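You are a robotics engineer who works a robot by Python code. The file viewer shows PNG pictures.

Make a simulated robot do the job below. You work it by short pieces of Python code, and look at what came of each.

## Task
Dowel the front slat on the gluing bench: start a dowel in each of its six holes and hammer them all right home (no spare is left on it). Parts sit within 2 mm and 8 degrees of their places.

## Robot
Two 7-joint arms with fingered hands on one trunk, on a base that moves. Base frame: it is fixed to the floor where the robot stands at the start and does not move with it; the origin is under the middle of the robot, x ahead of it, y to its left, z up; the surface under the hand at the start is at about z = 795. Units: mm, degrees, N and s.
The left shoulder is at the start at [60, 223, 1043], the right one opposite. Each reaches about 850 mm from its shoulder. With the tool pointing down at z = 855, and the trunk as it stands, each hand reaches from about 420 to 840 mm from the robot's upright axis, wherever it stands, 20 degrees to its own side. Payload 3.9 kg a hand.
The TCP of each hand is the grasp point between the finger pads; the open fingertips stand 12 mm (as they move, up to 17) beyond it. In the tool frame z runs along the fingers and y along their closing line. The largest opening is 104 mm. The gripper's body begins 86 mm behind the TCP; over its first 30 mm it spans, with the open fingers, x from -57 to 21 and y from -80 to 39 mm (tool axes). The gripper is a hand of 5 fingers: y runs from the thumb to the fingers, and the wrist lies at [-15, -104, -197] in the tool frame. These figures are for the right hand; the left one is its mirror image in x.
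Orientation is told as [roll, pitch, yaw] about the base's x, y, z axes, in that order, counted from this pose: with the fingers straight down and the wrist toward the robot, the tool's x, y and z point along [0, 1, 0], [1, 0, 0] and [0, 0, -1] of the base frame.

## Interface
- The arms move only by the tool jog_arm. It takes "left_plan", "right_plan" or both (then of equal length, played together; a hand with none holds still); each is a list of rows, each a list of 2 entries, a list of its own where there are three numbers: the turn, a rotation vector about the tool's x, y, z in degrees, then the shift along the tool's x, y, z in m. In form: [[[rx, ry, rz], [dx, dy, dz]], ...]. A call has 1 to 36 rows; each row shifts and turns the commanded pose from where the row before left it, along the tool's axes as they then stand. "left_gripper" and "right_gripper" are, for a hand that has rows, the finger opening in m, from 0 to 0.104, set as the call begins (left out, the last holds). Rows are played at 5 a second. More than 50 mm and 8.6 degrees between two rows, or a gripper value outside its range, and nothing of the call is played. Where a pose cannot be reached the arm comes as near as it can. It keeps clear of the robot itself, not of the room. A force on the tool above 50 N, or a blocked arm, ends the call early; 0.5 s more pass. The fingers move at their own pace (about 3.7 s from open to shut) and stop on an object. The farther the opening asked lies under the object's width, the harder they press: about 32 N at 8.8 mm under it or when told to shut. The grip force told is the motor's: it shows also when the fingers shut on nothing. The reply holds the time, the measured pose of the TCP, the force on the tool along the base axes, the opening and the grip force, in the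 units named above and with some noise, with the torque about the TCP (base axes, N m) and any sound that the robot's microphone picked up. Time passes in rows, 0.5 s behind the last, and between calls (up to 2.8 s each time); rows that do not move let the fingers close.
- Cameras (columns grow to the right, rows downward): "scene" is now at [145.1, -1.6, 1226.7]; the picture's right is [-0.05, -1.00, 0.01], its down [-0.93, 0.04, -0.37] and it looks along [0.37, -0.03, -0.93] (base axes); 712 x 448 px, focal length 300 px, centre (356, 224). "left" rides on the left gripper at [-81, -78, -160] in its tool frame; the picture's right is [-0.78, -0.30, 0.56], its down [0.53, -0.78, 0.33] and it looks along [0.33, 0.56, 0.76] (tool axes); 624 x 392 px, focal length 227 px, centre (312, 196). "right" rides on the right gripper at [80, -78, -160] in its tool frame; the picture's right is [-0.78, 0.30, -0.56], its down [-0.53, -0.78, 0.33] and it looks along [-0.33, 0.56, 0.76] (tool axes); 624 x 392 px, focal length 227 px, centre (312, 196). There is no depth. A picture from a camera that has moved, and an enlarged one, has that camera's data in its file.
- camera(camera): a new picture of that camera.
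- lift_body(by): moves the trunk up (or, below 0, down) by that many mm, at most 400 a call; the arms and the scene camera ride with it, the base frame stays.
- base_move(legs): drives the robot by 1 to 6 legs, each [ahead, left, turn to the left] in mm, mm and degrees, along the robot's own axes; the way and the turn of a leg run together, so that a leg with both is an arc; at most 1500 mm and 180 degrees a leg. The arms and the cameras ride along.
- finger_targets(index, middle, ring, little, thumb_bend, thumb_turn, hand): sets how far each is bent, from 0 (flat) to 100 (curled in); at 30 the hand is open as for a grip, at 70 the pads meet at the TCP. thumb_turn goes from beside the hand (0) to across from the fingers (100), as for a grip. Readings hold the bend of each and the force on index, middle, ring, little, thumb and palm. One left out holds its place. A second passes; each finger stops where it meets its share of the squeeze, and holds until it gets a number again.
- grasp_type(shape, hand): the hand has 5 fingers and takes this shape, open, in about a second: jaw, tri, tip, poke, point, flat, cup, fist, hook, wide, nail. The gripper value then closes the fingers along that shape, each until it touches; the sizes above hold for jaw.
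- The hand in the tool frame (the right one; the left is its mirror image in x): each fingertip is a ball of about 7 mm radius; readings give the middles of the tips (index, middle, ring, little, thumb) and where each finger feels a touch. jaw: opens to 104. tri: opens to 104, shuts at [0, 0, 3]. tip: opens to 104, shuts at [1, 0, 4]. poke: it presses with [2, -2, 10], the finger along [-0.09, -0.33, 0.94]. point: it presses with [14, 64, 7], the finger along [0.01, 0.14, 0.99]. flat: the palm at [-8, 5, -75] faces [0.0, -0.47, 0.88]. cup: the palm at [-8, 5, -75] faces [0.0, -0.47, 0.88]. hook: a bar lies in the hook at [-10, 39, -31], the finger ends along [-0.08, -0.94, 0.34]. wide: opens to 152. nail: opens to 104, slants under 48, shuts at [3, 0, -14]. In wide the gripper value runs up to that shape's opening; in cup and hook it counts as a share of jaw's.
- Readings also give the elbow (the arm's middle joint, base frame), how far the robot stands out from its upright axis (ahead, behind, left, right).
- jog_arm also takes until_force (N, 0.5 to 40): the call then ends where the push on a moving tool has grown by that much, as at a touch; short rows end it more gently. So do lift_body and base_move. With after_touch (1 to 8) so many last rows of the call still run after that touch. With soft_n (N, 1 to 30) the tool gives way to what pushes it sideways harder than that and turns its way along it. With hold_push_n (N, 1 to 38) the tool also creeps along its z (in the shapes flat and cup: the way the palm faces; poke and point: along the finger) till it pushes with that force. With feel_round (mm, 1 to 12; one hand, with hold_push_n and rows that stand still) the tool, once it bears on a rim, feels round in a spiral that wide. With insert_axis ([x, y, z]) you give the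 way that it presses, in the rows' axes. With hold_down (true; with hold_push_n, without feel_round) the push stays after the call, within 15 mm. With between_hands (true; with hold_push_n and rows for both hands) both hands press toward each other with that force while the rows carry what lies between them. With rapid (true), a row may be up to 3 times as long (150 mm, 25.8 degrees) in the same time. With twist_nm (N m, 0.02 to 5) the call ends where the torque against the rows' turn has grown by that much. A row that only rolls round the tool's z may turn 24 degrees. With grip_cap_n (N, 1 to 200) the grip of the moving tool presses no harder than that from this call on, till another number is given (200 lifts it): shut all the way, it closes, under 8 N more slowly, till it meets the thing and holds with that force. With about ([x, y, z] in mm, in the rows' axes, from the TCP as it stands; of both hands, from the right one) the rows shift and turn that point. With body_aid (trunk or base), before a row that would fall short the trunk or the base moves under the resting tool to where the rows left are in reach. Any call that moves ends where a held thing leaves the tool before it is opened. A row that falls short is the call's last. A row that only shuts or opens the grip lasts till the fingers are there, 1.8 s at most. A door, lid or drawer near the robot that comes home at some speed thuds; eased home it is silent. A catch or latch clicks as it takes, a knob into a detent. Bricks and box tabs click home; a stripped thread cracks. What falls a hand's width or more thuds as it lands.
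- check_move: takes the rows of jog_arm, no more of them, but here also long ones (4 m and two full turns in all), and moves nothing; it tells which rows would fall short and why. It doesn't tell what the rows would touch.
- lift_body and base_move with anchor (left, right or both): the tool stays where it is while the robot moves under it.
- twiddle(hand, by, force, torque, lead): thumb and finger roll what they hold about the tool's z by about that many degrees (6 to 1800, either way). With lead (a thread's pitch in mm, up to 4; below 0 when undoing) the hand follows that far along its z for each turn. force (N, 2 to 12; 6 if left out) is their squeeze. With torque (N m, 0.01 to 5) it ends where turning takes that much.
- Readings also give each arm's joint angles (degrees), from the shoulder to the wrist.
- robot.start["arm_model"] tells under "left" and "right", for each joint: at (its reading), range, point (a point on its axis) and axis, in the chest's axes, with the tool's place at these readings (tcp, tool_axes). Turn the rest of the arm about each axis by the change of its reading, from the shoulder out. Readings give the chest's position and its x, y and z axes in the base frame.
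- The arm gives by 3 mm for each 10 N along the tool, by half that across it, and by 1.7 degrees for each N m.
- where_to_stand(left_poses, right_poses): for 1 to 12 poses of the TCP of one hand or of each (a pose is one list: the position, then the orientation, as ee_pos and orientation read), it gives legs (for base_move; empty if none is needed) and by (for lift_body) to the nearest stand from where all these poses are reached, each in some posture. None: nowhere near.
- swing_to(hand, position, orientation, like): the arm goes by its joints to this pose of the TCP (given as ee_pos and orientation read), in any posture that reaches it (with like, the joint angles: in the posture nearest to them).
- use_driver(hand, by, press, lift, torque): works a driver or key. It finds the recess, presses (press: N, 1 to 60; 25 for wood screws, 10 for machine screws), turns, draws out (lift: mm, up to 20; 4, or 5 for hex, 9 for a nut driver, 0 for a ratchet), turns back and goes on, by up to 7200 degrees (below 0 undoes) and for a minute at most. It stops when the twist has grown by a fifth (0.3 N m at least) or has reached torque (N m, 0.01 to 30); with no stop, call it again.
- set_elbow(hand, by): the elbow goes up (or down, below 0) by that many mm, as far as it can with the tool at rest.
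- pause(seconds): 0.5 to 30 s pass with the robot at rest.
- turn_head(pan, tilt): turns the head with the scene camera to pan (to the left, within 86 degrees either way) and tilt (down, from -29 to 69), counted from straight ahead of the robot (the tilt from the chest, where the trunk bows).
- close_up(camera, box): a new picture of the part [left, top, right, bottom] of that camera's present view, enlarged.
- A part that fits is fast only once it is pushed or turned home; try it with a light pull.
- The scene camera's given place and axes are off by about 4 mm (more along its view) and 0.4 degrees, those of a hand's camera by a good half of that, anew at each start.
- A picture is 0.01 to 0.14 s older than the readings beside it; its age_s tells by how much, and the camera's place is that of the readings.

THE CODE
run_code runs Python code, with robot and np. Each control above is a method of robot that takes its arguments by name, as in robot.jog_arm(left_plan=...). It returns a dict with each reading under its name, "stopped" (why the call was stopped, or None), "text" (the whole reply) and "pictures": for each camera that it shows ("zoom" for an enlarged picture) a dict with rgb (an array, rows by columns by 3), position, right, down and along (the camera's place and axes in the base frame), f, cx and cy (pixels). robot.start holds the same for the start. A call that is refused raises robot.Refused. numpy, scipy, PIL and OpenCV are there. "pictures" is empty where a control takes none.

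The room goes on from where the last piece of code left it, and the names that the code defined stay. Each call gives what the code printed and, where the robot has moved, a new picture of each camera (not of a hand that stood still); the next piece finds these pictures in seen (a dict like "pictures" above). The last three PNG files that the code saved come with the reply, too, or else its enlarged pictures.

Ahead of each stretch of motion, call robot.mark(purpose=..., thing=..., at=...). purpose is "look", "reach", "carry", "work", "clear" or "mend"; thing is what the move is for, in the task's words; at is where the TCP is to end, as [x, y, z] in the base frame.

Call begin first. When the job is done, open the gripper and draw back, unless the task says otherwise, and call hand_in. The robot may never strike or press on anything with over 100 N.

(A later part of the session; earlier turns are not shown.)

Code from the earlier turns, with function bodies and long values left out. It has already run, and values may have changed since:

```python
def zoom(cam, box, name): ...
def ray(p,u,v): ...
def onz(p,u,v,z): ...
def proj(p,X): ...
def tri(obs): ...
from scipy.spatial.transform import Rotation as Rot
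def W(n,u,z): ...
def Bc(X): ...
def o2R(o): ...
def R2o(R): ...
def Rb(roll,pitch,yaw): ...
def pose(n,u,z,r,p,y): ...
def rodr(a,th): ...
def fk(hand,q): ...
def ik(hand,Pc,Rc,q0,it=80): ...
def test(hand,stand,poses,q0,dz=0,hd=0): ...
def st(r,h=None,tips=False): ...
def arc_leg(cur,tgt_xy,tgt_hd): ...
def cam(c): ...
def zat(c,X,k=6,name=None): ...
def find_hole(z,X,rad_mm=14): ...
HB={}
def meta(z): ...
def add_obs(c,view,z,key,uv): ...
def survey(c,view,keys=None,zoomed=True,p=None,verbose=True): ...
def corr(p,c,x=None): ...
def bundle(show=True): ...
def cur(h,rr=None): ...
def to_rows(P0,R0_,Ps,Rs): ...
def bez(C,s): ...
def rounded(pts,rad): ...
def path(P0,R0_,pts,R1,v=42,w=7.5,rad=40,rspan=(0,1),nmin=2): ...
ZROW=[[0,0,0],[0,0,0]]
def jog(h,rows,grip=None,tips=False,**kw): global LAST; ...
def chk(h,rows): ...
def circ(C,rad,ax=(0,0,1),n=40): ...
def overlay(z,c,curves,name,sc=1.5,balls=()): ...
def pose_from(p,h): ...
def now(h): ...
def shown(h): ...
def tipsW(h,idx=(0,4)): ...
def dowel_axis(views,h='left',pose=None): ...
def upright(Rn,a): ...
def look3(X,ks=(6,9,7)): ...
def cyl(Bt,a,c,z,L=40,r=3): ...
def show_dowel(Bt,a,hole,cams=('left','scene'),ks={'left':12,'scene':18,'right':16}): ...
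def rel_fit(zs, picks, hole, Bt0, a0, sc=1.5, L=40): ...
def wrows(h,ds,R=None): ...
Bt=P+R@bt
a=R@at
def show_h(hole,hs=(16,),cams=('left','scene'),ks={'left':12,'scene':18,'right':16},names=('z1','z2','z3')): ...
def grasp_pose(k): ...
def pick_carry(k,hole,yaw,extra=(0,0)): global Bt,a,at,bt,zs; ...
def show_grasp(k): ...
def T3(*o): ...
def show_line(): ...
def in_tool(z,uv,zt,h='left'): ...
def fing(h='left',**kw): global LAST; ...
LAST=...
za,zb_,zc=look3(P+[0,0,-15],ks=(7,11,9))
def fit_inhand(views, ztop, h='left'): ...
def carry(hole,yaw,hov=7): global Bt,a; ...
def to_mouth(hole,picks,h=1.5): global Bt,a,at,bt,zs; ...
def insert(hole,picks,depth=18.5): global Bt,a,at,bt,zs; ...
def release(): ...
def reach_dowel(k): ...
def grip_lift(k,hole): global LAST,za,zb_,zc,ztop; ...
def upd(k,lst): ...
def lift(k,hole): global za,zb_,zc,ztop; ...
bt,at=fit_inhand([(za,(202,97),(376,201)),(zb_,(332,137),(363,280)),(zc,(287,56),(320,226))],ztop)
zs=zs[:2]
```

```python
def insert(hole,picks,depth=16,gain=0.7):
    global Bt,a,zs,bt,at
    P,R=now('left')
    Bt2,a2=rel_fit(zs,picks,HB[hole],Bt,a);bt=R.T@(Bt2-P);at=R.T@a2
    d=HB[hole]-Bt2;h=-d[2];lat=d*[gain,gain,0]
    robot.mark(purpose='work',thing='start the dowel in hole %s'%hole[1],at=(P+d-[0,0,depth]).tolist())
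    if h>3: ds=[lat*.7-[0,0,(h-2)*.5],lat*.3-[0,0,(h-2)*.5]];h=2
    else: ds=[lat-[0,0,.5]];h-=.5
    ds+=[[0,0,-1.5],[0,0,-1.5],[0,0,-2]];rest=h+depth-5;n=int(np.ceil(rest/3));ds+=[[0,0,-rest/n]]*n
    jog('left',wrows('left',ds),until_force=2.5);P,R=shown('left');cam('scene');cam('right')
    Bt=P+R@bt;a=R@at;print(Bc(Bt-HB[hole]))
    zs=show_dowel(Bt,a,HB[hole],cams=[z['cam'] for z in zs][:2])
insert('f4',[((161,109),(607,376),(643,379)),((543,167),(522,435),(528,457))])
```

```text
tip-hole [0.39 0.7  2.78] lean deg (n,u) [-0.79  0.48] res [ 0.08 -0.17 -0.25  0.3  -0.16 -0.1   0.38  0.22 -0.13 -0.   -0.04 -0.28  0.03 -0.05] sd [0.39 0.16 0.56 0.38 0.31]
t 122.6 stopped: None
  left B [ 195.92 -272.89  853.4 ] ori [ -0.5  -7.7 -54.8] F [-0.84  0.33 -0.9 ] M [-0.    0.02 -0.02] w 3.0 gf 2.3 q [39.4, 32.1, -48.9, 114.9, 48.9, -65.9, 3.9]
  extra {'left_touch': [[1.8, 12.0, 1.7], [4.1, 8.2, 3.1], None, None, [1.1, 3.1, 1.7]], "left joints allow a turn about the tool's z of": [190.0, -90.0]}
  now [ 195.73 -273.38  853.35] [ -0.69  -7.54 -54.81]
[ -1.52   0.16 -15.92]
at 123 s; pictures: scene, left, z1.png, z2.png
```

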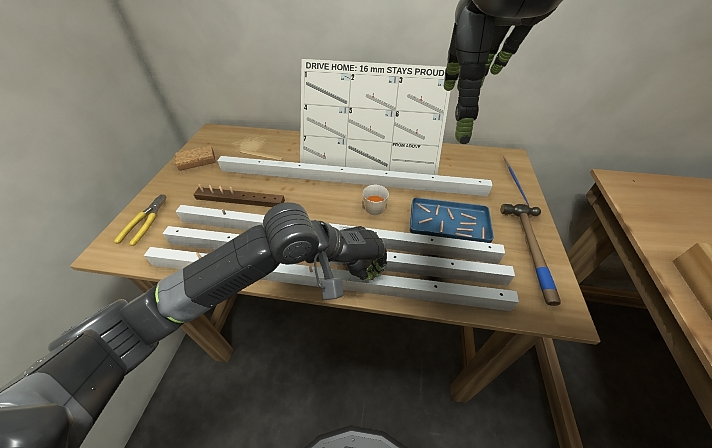

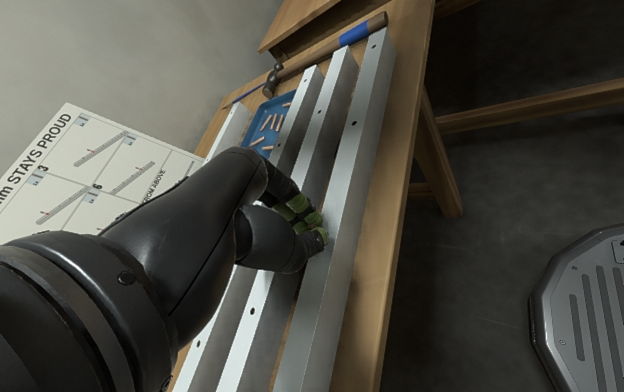

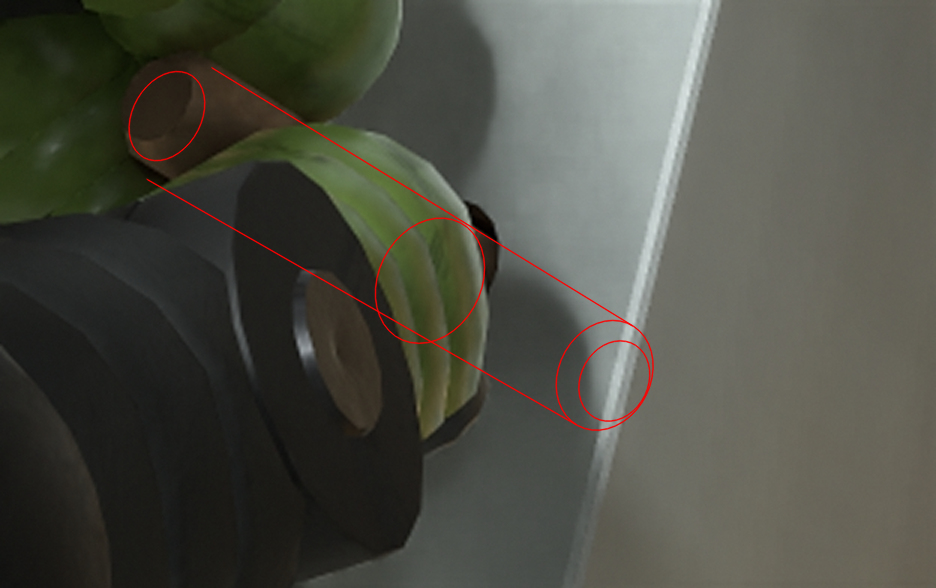

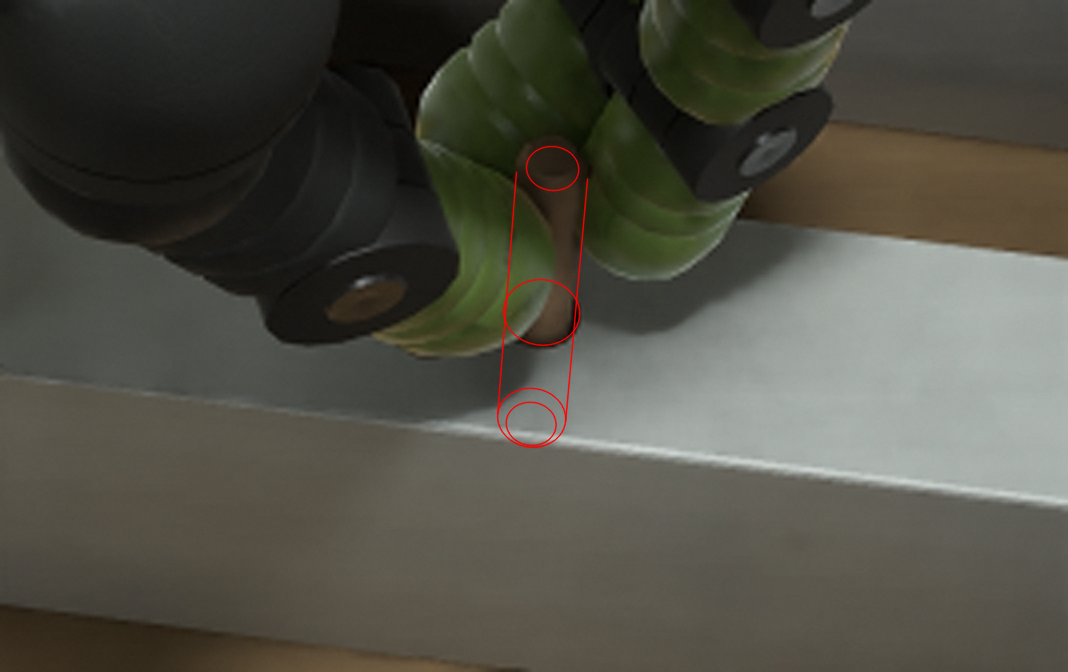

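```python
survey('left','L6',keys=['f5','f6','s4','s6','t3','t5','t6'])
zhl=zat('left',W(400,-638,807),4)
RG=Rb(0,0,-5);GA=np.array([1.6,4.6,-5.4]);GO=GA.copy()
release()
zs=reach_dowel('d4')
```

```text
left L6 {'f5': (200.1, -411.6), 'f6': (200.7, -539.6), 's4': (262.1, -197.6), 's6': (261.6, -448.5), 't3': (328.2, -145.6), 't5': (322.3, -406.0), 't6': (319.5, -533.9)}
t 123.6 stopped: None
  left B [ 196.08 -272.74  853.6 ] ori [ -0.5  -7.7 -54.8] F [-0.78  0.2   0.5 ] M [ 0.01 -0.04 -0.03] w 13.8 gf 0.1 q [39.5, 32.1, -48.9, 114.9, 48.9, -66.0, 3.9]
   tips [[-0.4, 13.7, 5.2], [11.8, 7.6, 4.4], [25.4, -7.2, -55.0], [36.7, -7.8, -62.1], [1.4, -14.7, 2.5]] ff [0.0, 0.0, 0.1, 0.1, 0.1, 0.1] bend [63.0, 69.0, 95.0, 96.0, 65.0, 100.0]
  extra {'left_mean force': [0.0, -0.13, -0.17], 'right_mean force': [-0.31, -0.05, 0.3]}
t 124.6 stopped: None
  left B [ 198.78 -273.81  879.8 ] ori [ -0.5  -7.7 -54.8] F [ 0.84 -0.33  0.6 ] M [-0.04  0.03 -0.04] w 14.9 gf 0.3 q [42.4, 31.5, -47.9, 116.2, 50.6, -69.4, 5.6]
  extra {"left joints allow a turn about the tool's z of": [190.0, -80.0]}
t 129.8 stopped: None
  left B [420.48 133.48 837.6 ] ori [ 0.3 -0.4 -5.3] F [-0.53 -1.08 -0.7 ] M [ 0.01 -0.02  0.  ] w 15.0 gf 0.0 q [57.9, 38.0, -32.6, 48.9, 55.2, -57.9, -12.7]
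   tips [[-0.4, 13.7, 5.2], [11.8, 7.6, 4.4], [25.4, -7.2, -55.0], [36.7, -7.8, -62.1], [0.5, -16.3, 3.1]] ff [0.1, 0.0, 0.0, 0.0, 0.0, 0.0] bend [63.0, 69.0, 95.0, 96.0, 64.0, 100.0]
  extra {"left joints allow a turn about the tool's z of": [20.0, -90.0]}
  now [421.43 133.52 836.94] [ 0.18 -0.31 -5.31]
dowel in tool [ 0.54  2.14 -4.85]
at 130 s; pictures: scene, left, z1.png, z2.png, z3.png
```

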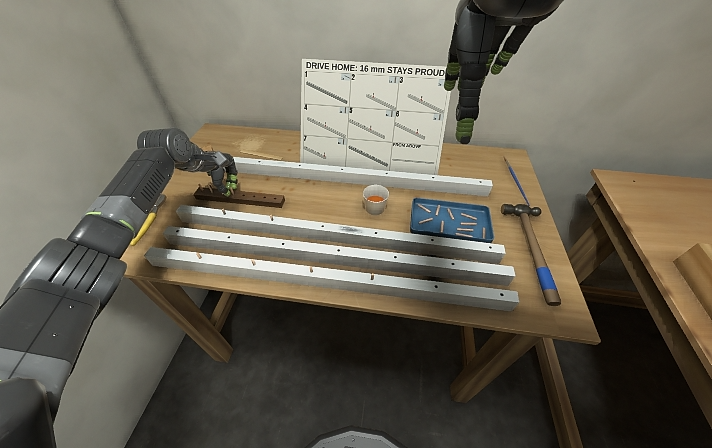

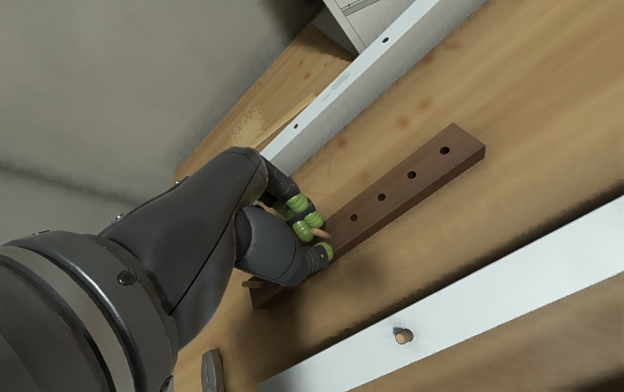

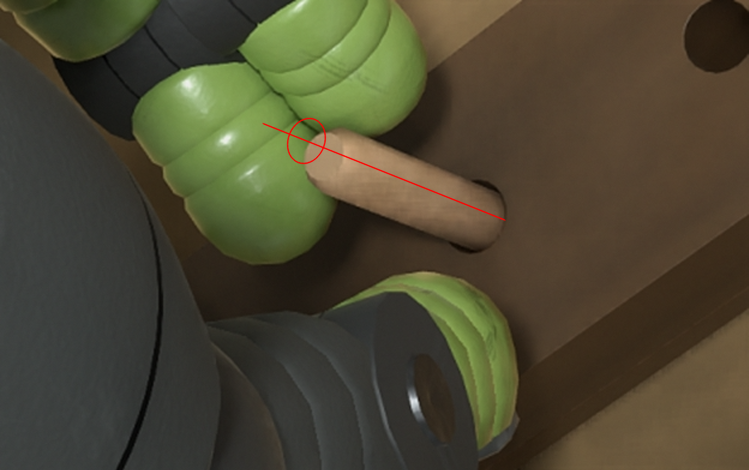

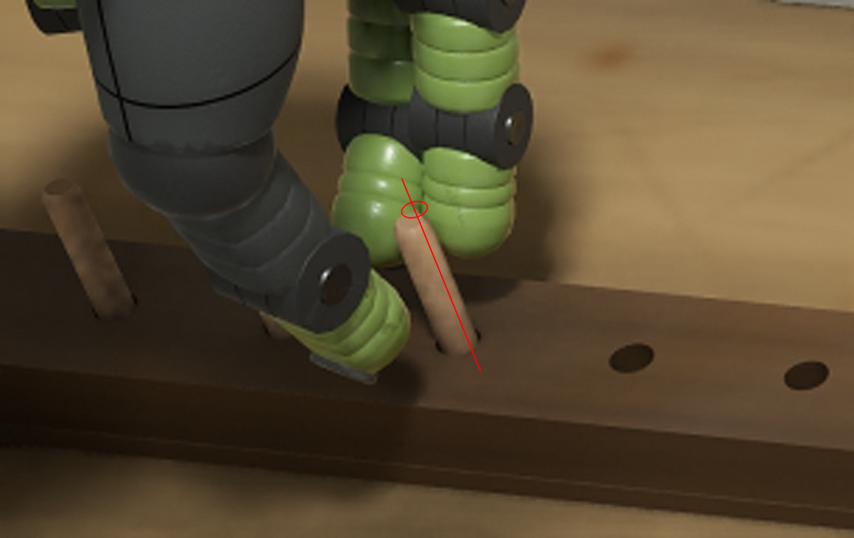

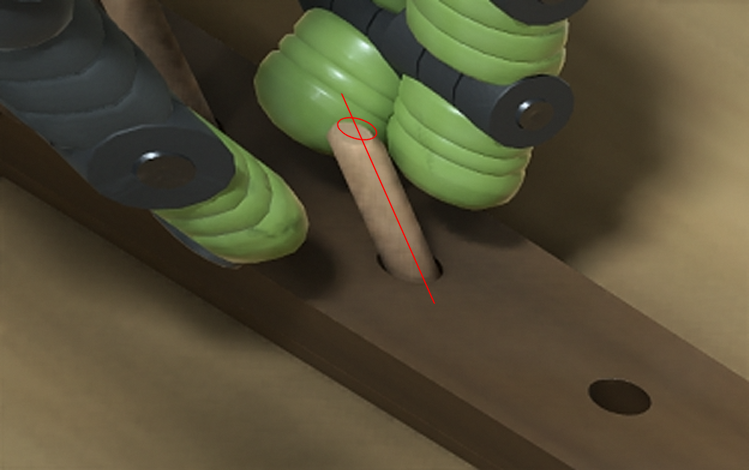

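```python
def grip_lift(k,hole):
    global LAST
    P,R=now('left');d=R.T@(HB[k]-P)-GA
    if np.abs(d).max()>1.2: jog('left',[[[0,0,0],(d*.85/1000).tolist()]])
    fing(thumb_bend=73.1)
    ff=LAST['left_finger forces']
    if not(ff[4]>0.8 and ff[0]+ff[1]>1.2):
        LAST=robot.pause(seconds=0.8);st(LAST,'left',True)
    lift(k,hole)
grip_lift('d4','f5')
```

```text
t 130.3 stopped: None
  left B [419.57 133.09 838.4 ] ori [ 0.3 -0.4 -5.3] F [ 0.32 -0.02  0.5 ] M [ 0.01  0.02 -0.01] w 15.0 gf 0.0 q [57.4, 38.4, -32.6, 50.0, 55.1, -58.1, -12.1]
  extra {"left joints allow a turn about the tool's z of": [20.0, -90.0]}
t 131.6 stopped: None
  left B [419.59 133.4  838.5 ] ori [ 0.3 -0.4 -5.3] F [-0.78  0.2   0.4 ] M [ 0.03 -0.   -0.01] w 2.0 gf 1.4 q [57.4, 38.4, -32.6, 49.9, 55.2, -58.1, -12.2]
   tips [[-0.9, 15.6, 5.2], [11.8, 7.6, 4.4], [25.4, -7.2, -55.0], [36.7, -7.8, -62.1], [-0.7, -1.1, 0.6]] ff [1.5, 0.7, 0.0, 0.1, 1.2, 0.0] bend [61.0, 69.0, 95.0, 96.0, 73.0, 100.0]
  extra {'left_mean force': [0.03, 0.11, -0.03], 'left_touch': [[2.6, 11.7, 2.9], [5.3, 9.6, 3.0], None, None, [0.8, 4.7, 1.4]], 'right_mean force': [-0.01, -0.05, -0.22]}
  now [420.35 133.15 837.58] [ 0.19 -0.33 -5.31]
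ztop -4.193616150102073
t 133.2 stopped: stopped in row 6 (left hand): the held thing left the tool; the commanded pose is now the measured one
  left B [416.78 133.65 892.2 ] ori [ 0.3 -0.4 -5.3] F [0.44 0.58 0.6 ] M [-0.01 -0.01  0.02] w 3.9 gf 0.7 q [60.7, 40.5, -32.1, 55.0, 54.6, -64.9, -9.2]
   tips [[-2.2, 15.5, 5.0], [10.4, 6.9, 4.5], [25.4, -7.2, -55.0], [36.7, -7.8, -62.1], [0.1, -2.8, 1.3]] ff [1.0, 0.5, 0.0, 0.1, 0.7, 0.0] bend [62.0, 70.0, 95.0, 96.0, 72.0, 100.0]
  extra {'left_touch': [[0.9, 13.7, 0.0], [4.2, 11.2, 1.3], None, None, [1.9, 2.9, 2.7]], "left joints allow a turn about the tool's z of": [30.0, -90.0], 'stopped in row 6 (left hand)': 'the held thing left the tool; the commanded pose is now the measured one'}
  now [418.5  134.05 891.42] [ 0.14 -0.19 -5.4 ]
at 133 s; pictures: scene, left, z1.png, z2.png, z3.png
```

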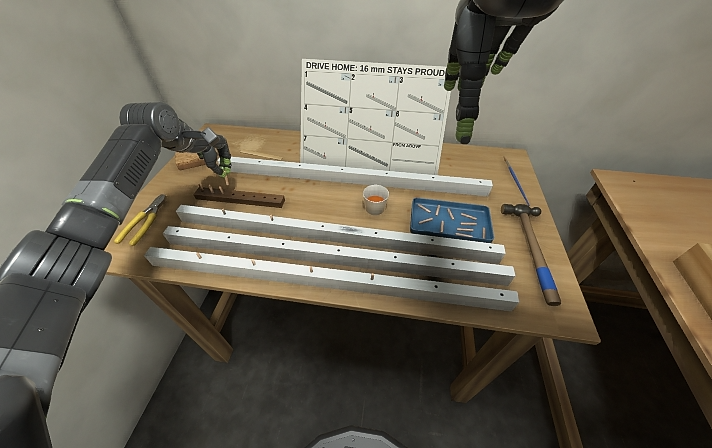

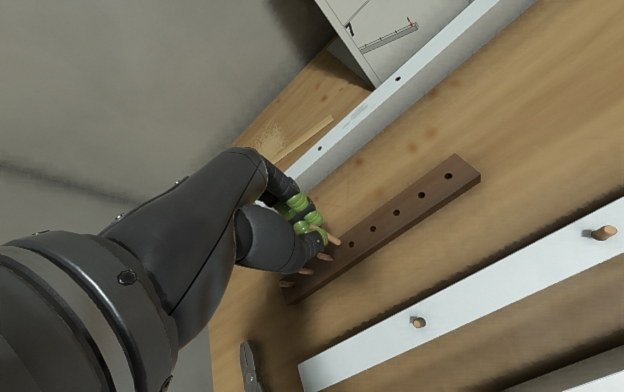

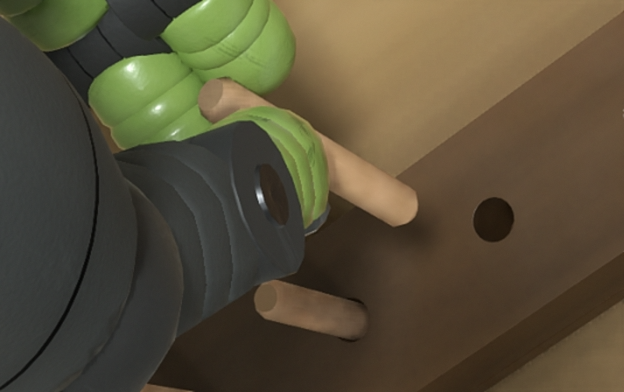

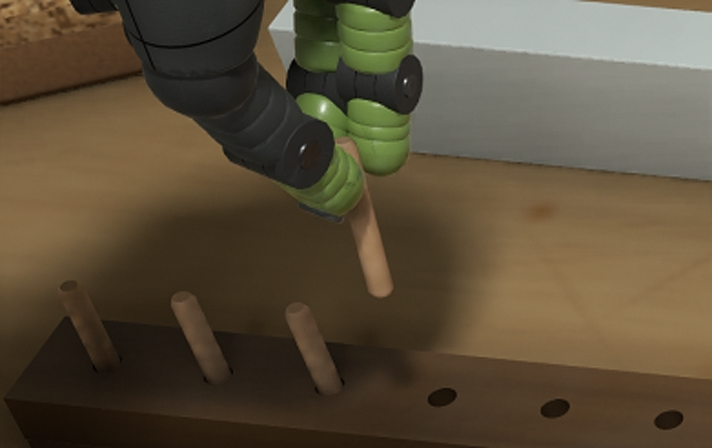

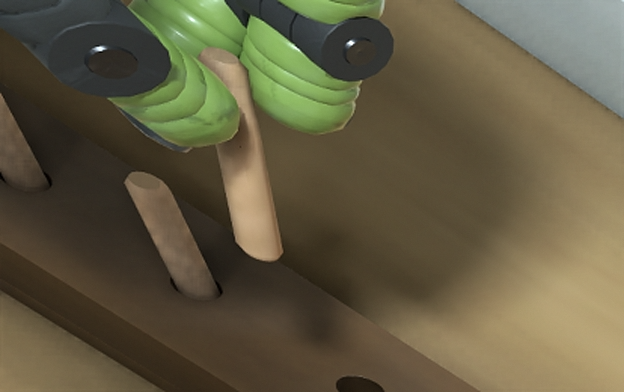

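```python
fing(thumb_bend=73.3)
P,R=shown('left')
cam('scene');zh3=zat('scene',W(360,-638,807),3.6,'z1')
overlay(zhl,'left',[],'z2',sc=1.3)
za=zat('left',P+[0,0,-15],7,'z3')
Pr,Rr=now('right')
for tgt,o in [(W(385,-638,930),(0,0,-90)),(W(330,-620,1050),(0,0,-45))]:
    chk('right',path(Pr,Rr,[tgt],Rb(*o),v=36))
```

```text
t 134.2 stopped: None
  left B [417.01 133.67 892.  ] ori [ 0.3 -0.4 -5.3] F [-0.56 -0.32  0.8 ] M [0.04 0.   0.  ] w 2.9 gf 1.5 q [60.7, 40.5, -32.1, 54.9, 54.6, -64.8, -9.2]
   tips [[-0.9, 16.1, 5.3], [12.0, 6.5, 3.9], [25.4, -7.2, -55.0], [36.7, -7.8, -62.1], [-0.9, -1.6, 0.7]] ff [0.7, 0.4, 0.0, 0.1, 0.6, 0.0] bend [61.0, 70.0, 95.0, 96.0, 72.0, 100.0]
  extra {'left_mean force': [-0.06, -0.03, 0.21], 'left_touch': [[1.7, 11.1, 4.6], None, None, None, [1.1, 4.5, 3.2]], 'right_mean force': [-0.16, -0.09, 0.03]}
  now [418.64 134.11 891.26] [ 0.11 -0.19 -5.4 ]
15 every row is in reach
right fingertips at the last pose, as now bent (base frame): [[616.0, -505.0, 927.0], [601.0, -512.0, 926.0], [585.0, -519.0, 930.0], [570.0, -522.0, 949.0], [567.0, -399.0, 928.0]]
12 every row is in reach
right fingertips at the last pose, as now bent (base frame): [[587.0, -475.0, 1047.0], [581.0, -491.0, 1046.0], [575.0, -507.0, 1050.0], [567.0, -520.0, 1069.0], [477.0, -434.0, 1048.0]]
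at 134 s; pictures: scene, z1.png, z2.png, z3.png
```

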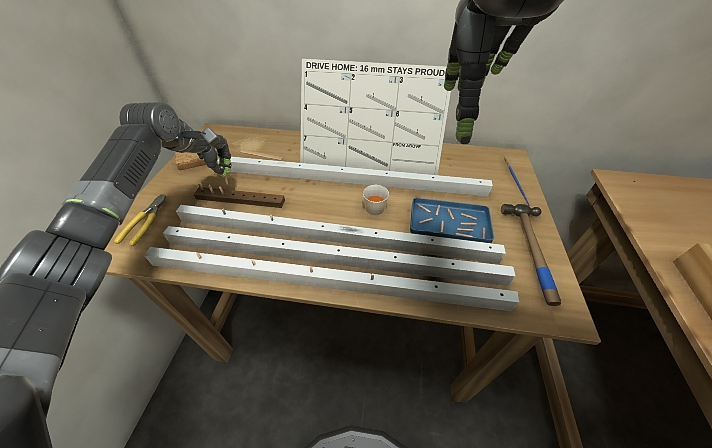

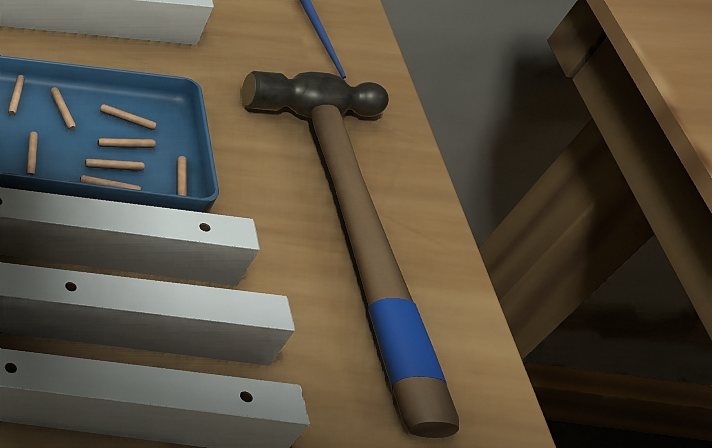

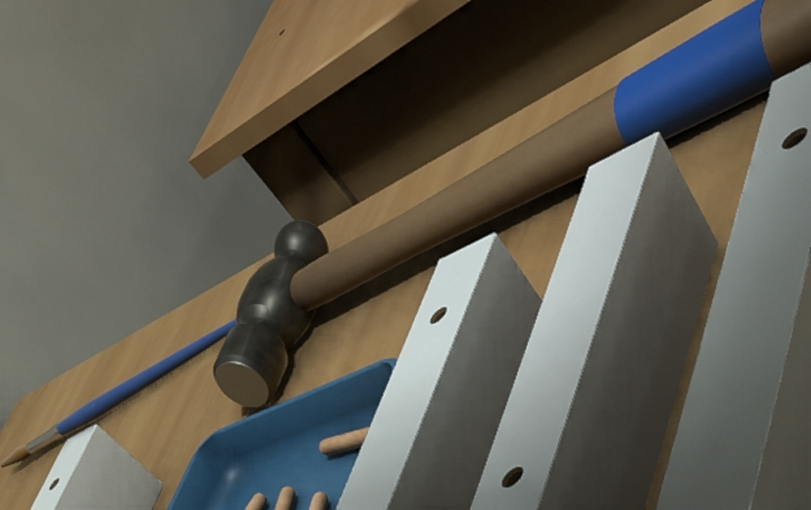

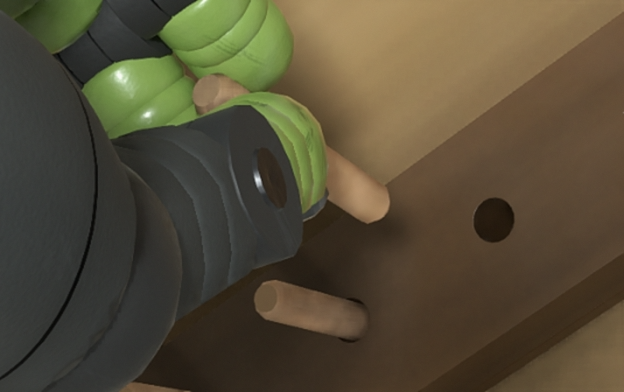

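```python
fing(thumb_bend=74.2)
P,R=shown('left');za,zb_,zc=look3(P+[0,0,-15],ks=(7,11,9))
```

```text
t 135.5 stopped: None
  left B [417.01 133.67 892.  ] ori [ 0.3 -0.4 -5.3] F [ 0.47 -0.72 -0.3 ] M [-0.01  0.01 -0.03] w 1.6 gf 1.9 q [60.7, 40.5, -32.1, 54.9, 54.6, -64.8, -9.2]
   tips [[-1.1, 17.6, 5.2], [10.9, 7.2, 4.3], [25.4, -7.2, -55.0], [36.7, -7.8, -62.1], [-2.1, 0.3, -0.3]] ff [1.6, 0.4, 0.0, 0.1, 1.6, 0.0] bend [61.0, 70.0, 95.0, 96.0, 75.0, 100.0]
  extra {'left_mean force': [-0.18, 0.09, 0.04], 'left_touch': [[1.2, 12.2, 2.9], [6.0, 8.6, 2.1], None, None, [0.9, 6.8, 2.2]], 'right_mean force': [0.09, -0.19, -0.2]}
  now [418.63 134.12 891.26] [ 0.11 -0.18 -5.4 ]
at 136 s; pictures: scene, z1.png, z2.png, z3.png
```

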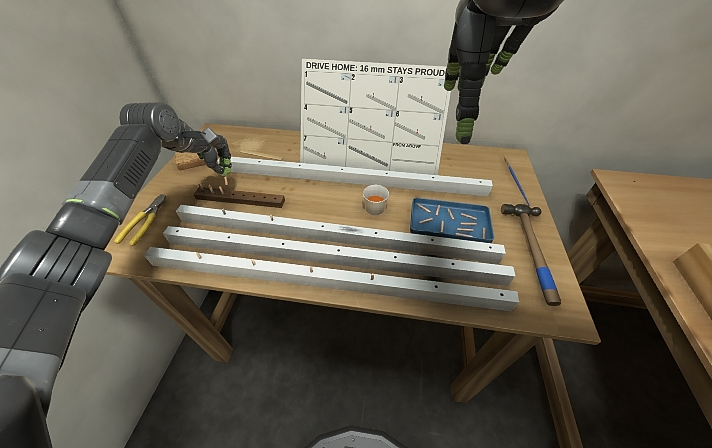

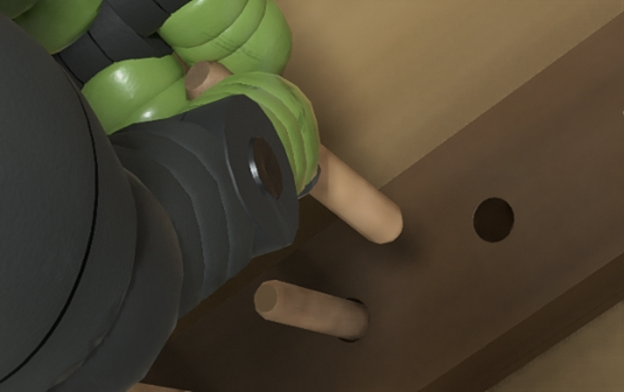

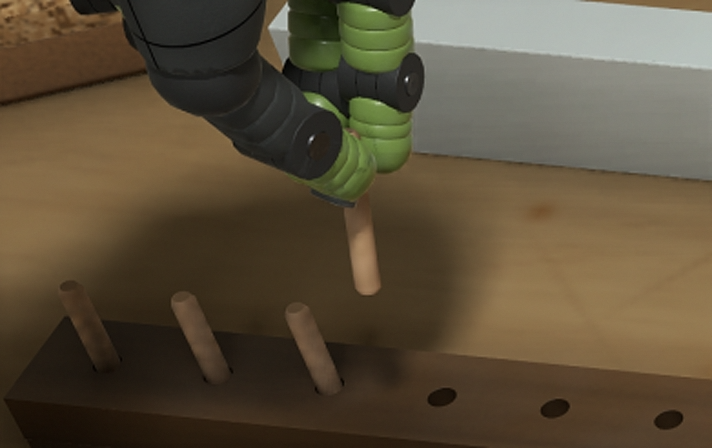

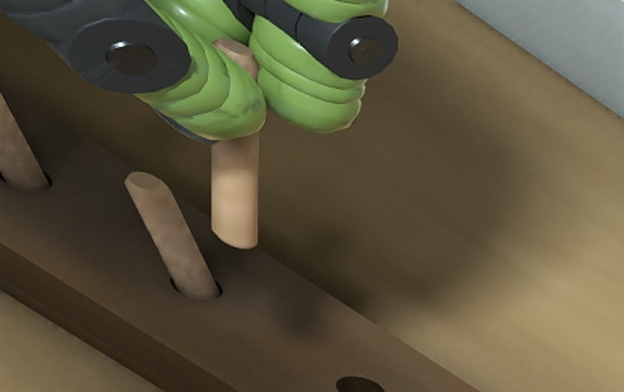

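```python
bt,at=fit_inhand([(za,(197,81),(390,227)),(zb_,None,(369,289)),(zc,(232,47),(236,239))],-5.0)
upd('d3',[(za,(266,300)),(zb_,(297,308.5)),(zc,(143,180.5))])
def jog2(lrows,rrows,**kw):
    global LAST
    n=max(len(lrows),len(rrows));lrows=lrows+[ZROW]*(n-len(lrows));rrows=rrows+[ZROW]*(n-len(rrows))
    c=robot.check_move(left_plan=lrows,right_plan=rrows)['text'];assert c.startswith('every row'),c
    LAST=robot.jog_arm(left_plan=lrows,right_plan=rrows,**kw);st(LAST,None,True)
def carry_rows(hole,yaw,hov):
    P,R=now('left');Rh=upright(Rb(0,0,yaw),at);Ph=HB[hole]+[0,0,hov]-Rh@bt
    d=(Ph-P)*[1,1,0];d/=np.linalg.norm(d)
    return path(P,R,[np.r_[(P+45*d)[:2],916],np.r_[Ph[:2],916],Ph],Rh,v=34,rad=[(30,40),(50,25)],rspan=(0,.8))
Pr,Rr=now('right')
rr=path(Pr,Rr,[W(330,-600,1170),W(385,-622,1020)],Rb(0,0,-90),v=36,rad=120)
lr=carry_rows('f5',-78,9);print(len(lr),len(rr))
jog2(lr,rr,right_gripper=0.052)
P,R=shown('left');cam('scene');cam('right')
Bt=P+R@bt;a=R@at;print('tip-hole',Bc(Bt-HB['f5']))
zs=show_dowel(Bt,a,HB['f5'],cams=('left','scene'))
```

```text
top [ 2.12  9.45 -4.69] tip [ 1.28 -4.02 32.96] lean [ -1.21 -19.29] res [ 0.5 -0.7 -0.3 -0.1 -0.   0.3 -0.1  0.1  0.2 -0.3 -0.4 -0.3 -0.   0.3  1.2 -0.2  0.4 -0.1 -1.2]
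d3 [[423.87 165.17 841.8 ]
 [423.1  163.91 841.8 ]
 [424.77 164.88 841.8 ]] [423.35 164.32 841.8 ]
21 15
t 140.9 stopped: None
  left B [ 196.78 -402.21  875.9 ] ori [  1.6 -19.6 -78.2] F [-0.34  0.24 -0.5 ] M [0.   0.   0.03] w 1.7 gf 2.1 q [42.2, 15.3, -49.6, 101.0, 61.5, -59.8, -23.4]
   tips [[-1.1, 17.6, 5.2], [11.0, 7.3, 5.1], [25.4, -7.2, -55.0], [36.7, -7.8, -62.1], [-2.1, 0.3, -0.3]] ff [2.1, 0.9, 0.1, 0.0, 1.3, 0.0] bend [60.0, 69.0, 95.0, 96.0, 72.0, 100.0]
  right B [ 383.3  -622.28 1021.4 ] ori [ -0.1   0.3 -90.1] F [-0.34  0.24  0.1 ] M [ 0.02  0.06 -0.02] w 51.5 gf 0.1 q [108.4, 24.7, -112.2, 56.5, -102.1, 102.8, -63.7]
   tips [[5.8, 33.1, 3.9], [-10.2, 33.3, 3.9], [-26.3, 33.1, -0.5], [-42.3, 36.0, -12.7], [-0.2, -34.6, 2.6]] ff [0.0, 0.0, 0.1, 0.1, 0.0, 0.1] bend [50.0, 50.0, 50.0, 50.0, 50.0, 100.0]
  extra {'left_touch': [[0.4, 14.2, 2.8], [4.8, 9.8, 3.4], None, None, [0.3, 7.6, 3.2]], "left joints allow a turn about the tool's z of": [170.0, -80.0], "right joints allow a turn about the tool's z of": [30.0, -100.0]}
  now [ 197.14 -402.74  876.46] [  1.47 -19.49 -78.23]
tip-hole [-1.04 -1.97  7.82]
at 141 s; pictures: scene, right, left, z1.png, z2.png
```

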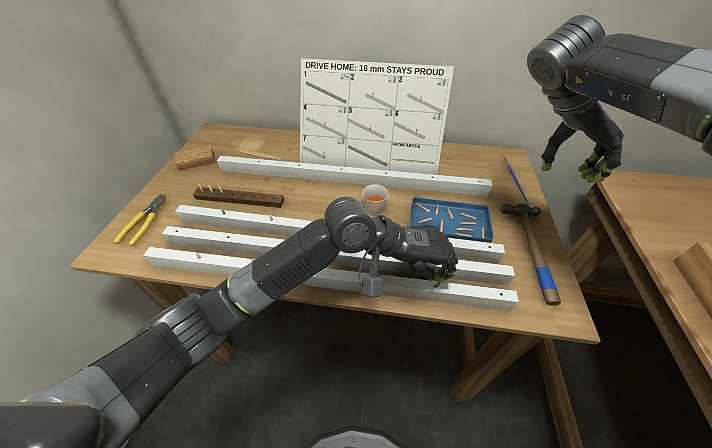

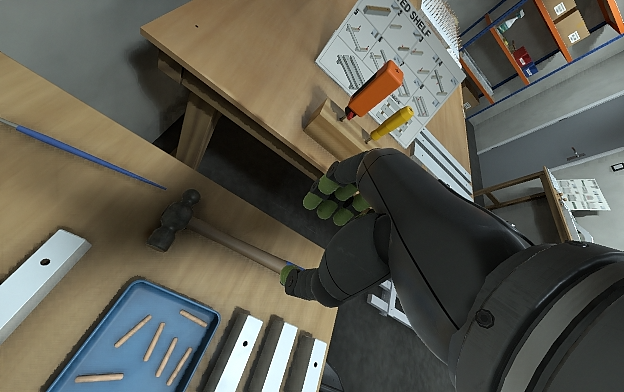

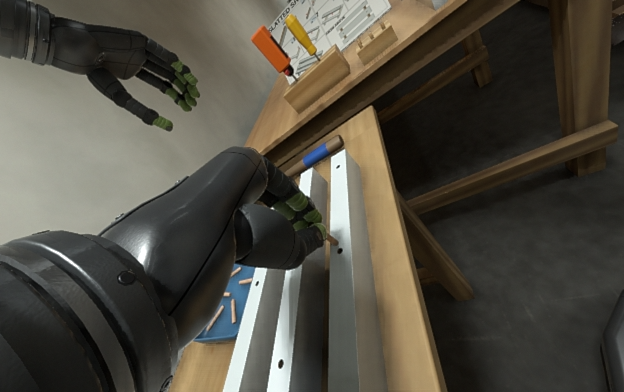

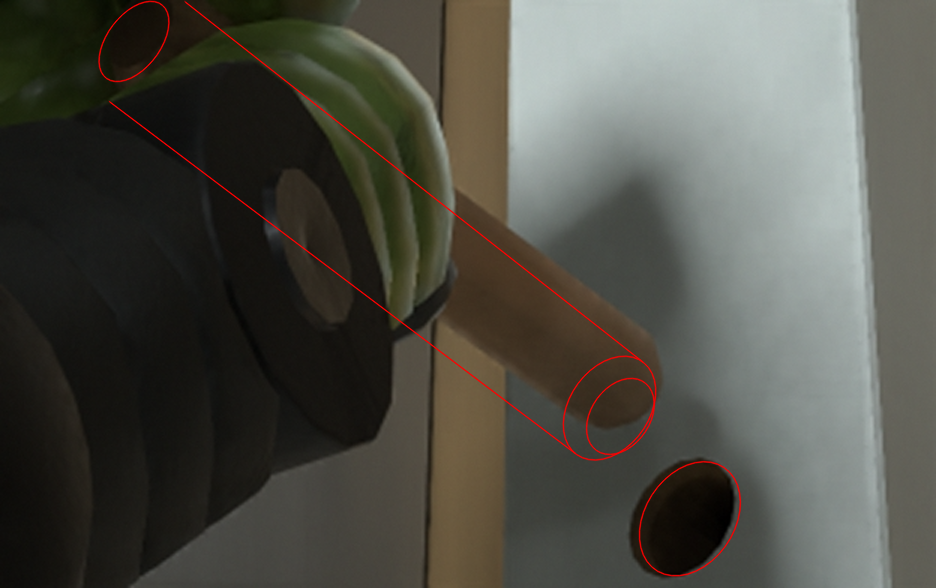

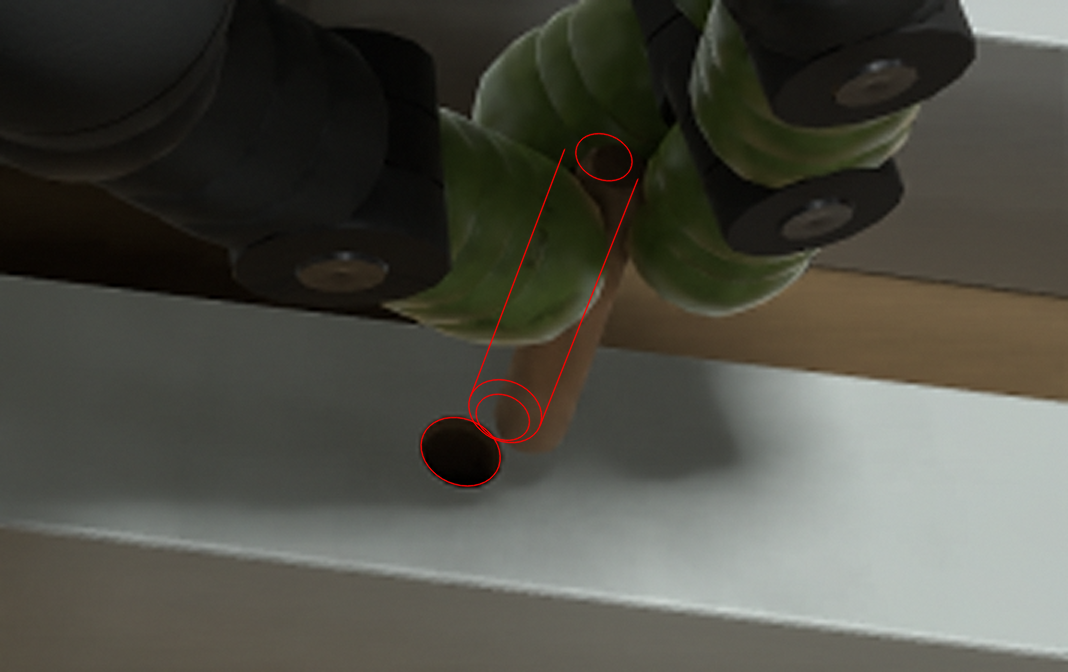

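```python
def to_mouth(hole,picks,h=2,gain=0.85):
    global bt,at,Bt,a,zs
    P,R=now('left')
    Bt2,a2=rel_fit(zs,picks,HB[hole],Bt,a)
    bt=R.T@(Bt2-P);at=R.T@a2
    R2=R
    if np.hypot(*a2[:2])>0.03:
        v=np.cross(a2,[0,0,-1.]);R2=Rot.from_rotvec(v).as_matrix()@R
    tip=Bt2+(HB[hole]+[0,0,h]-Bt2)*[gain,gain,1]
    jog('left',path(P,R,[tip-R2@bt],R2,v=4,w=2));P,R=shown('left');cam('scene');cam('right')
    Bt=P+R@bt;a=R@at;print(Bc(Bt-HB[hole]))
    zs=show_dowel(Bt,a,HB[hole],cams=[z['cam'] for z in zs])
to_mouth('f5',[((132,46),(626,388),(685,518)),((607,166),(529,428),(461,452))],h=2.2)
```

```text
tip-hole [-1.18 -4.16  7.02] lean deg (n,u) [-0.31 -2.43] res [ 0.1  -0.48  1.38 -0.2  -0.48 -0.24 -0.23 -1.35  0.27 -0.83 -0.32  0.36 -0.62 -0.41] sd [0.31 0.15 0.35 0.4  0.31]
t 141.6 stopped: None
  left B [ 199.09 -399.89  872.4 ] ori [  2.3 -17.3 -78.6] F [-0.04  0.45  0.  ] M [ 0.   -0.02  0.01] w 1.7 gf 2.1 q [43.2, 15.1, -50.5, 100.7, 60.2, -61.3, -22.6]
  extra {'left_touch': [[0.9, 14.3, 1.0], [4.6, 10.4, 3.2], None, None, [1.4, 7.1, 3.4]], "left joints allow a turn about the tool's z of": [170.0, -80.0]}
  now [ 198.92 -400.1   872.78] [  2.26 -17.13 -78.47]
[ 0.76 -0.08  3.01]
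at 142 s; pictures: scene, left, z1.png, z2.png
```

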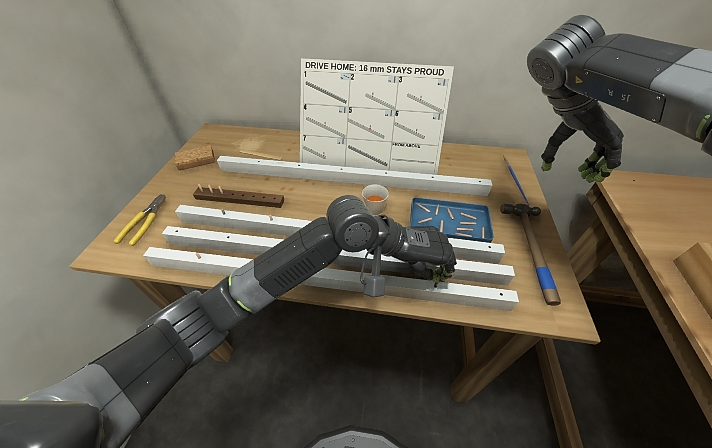

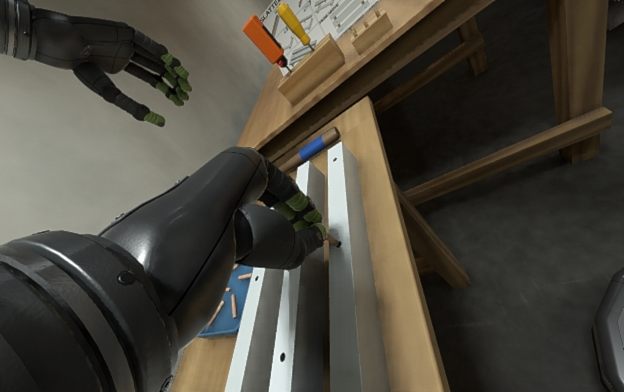

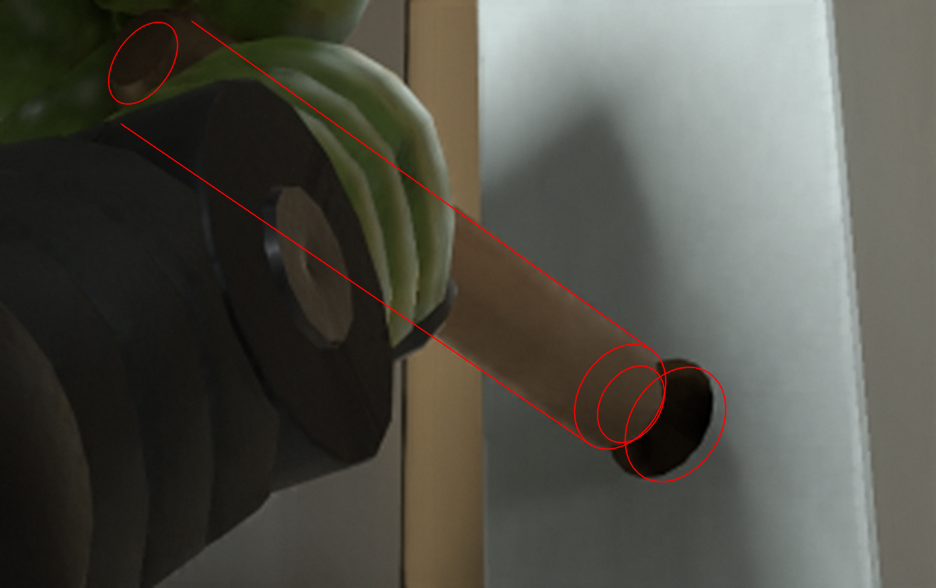

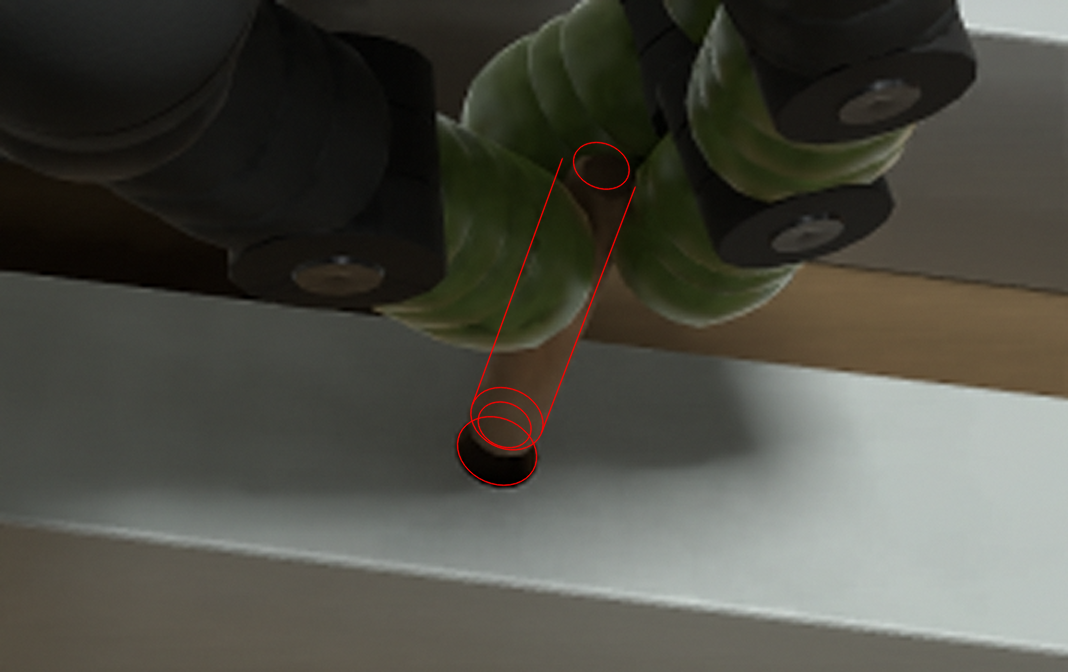

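```python
insert('f5',[((138,63),(629,406),(662,419)),((597,173),(502,431),(497,452))],depth=16)
```

```text
tip-hole [0.49 0.12 2.49] lean deg (n,u) [-0.15  0.05] res [-0.39 -0.37  0.36  0.29 -0.35  0.23  0.3  -0.28 -0.13  0.03 -0.21 -0.26  0.09 -0.26] sd [0.32 0.15 0.37 0.4  0.31]
t 143.7 stopped: None
  left B [ 197.96 -399.23  853.9 ] ori [  2.4 -17.2 -78.6] F [-0.89 -0.08  0.  ] M [-0.01 -0.02  0.  ] w 1.7 gf 2.1 q [41.5, 15.3, -51.2, 99.4, 59.8, -59.2, -24.5]
  extra {'left_touch': [[0.8, 13.7, 1.3], [5.4, 9.5, 3.3], None, None, [0.8, 7.2, 2.8]], "left joints allow a turn about the tool's z of": [170.0, -80.0]}
  now [ 197.49 -400.23  852.6 ] [  2.18 -17.11 -78.44]
[ -0.99  -0.01 -17.69]
at 144 s; pictures: scene, left, z1.png, z2.png
```

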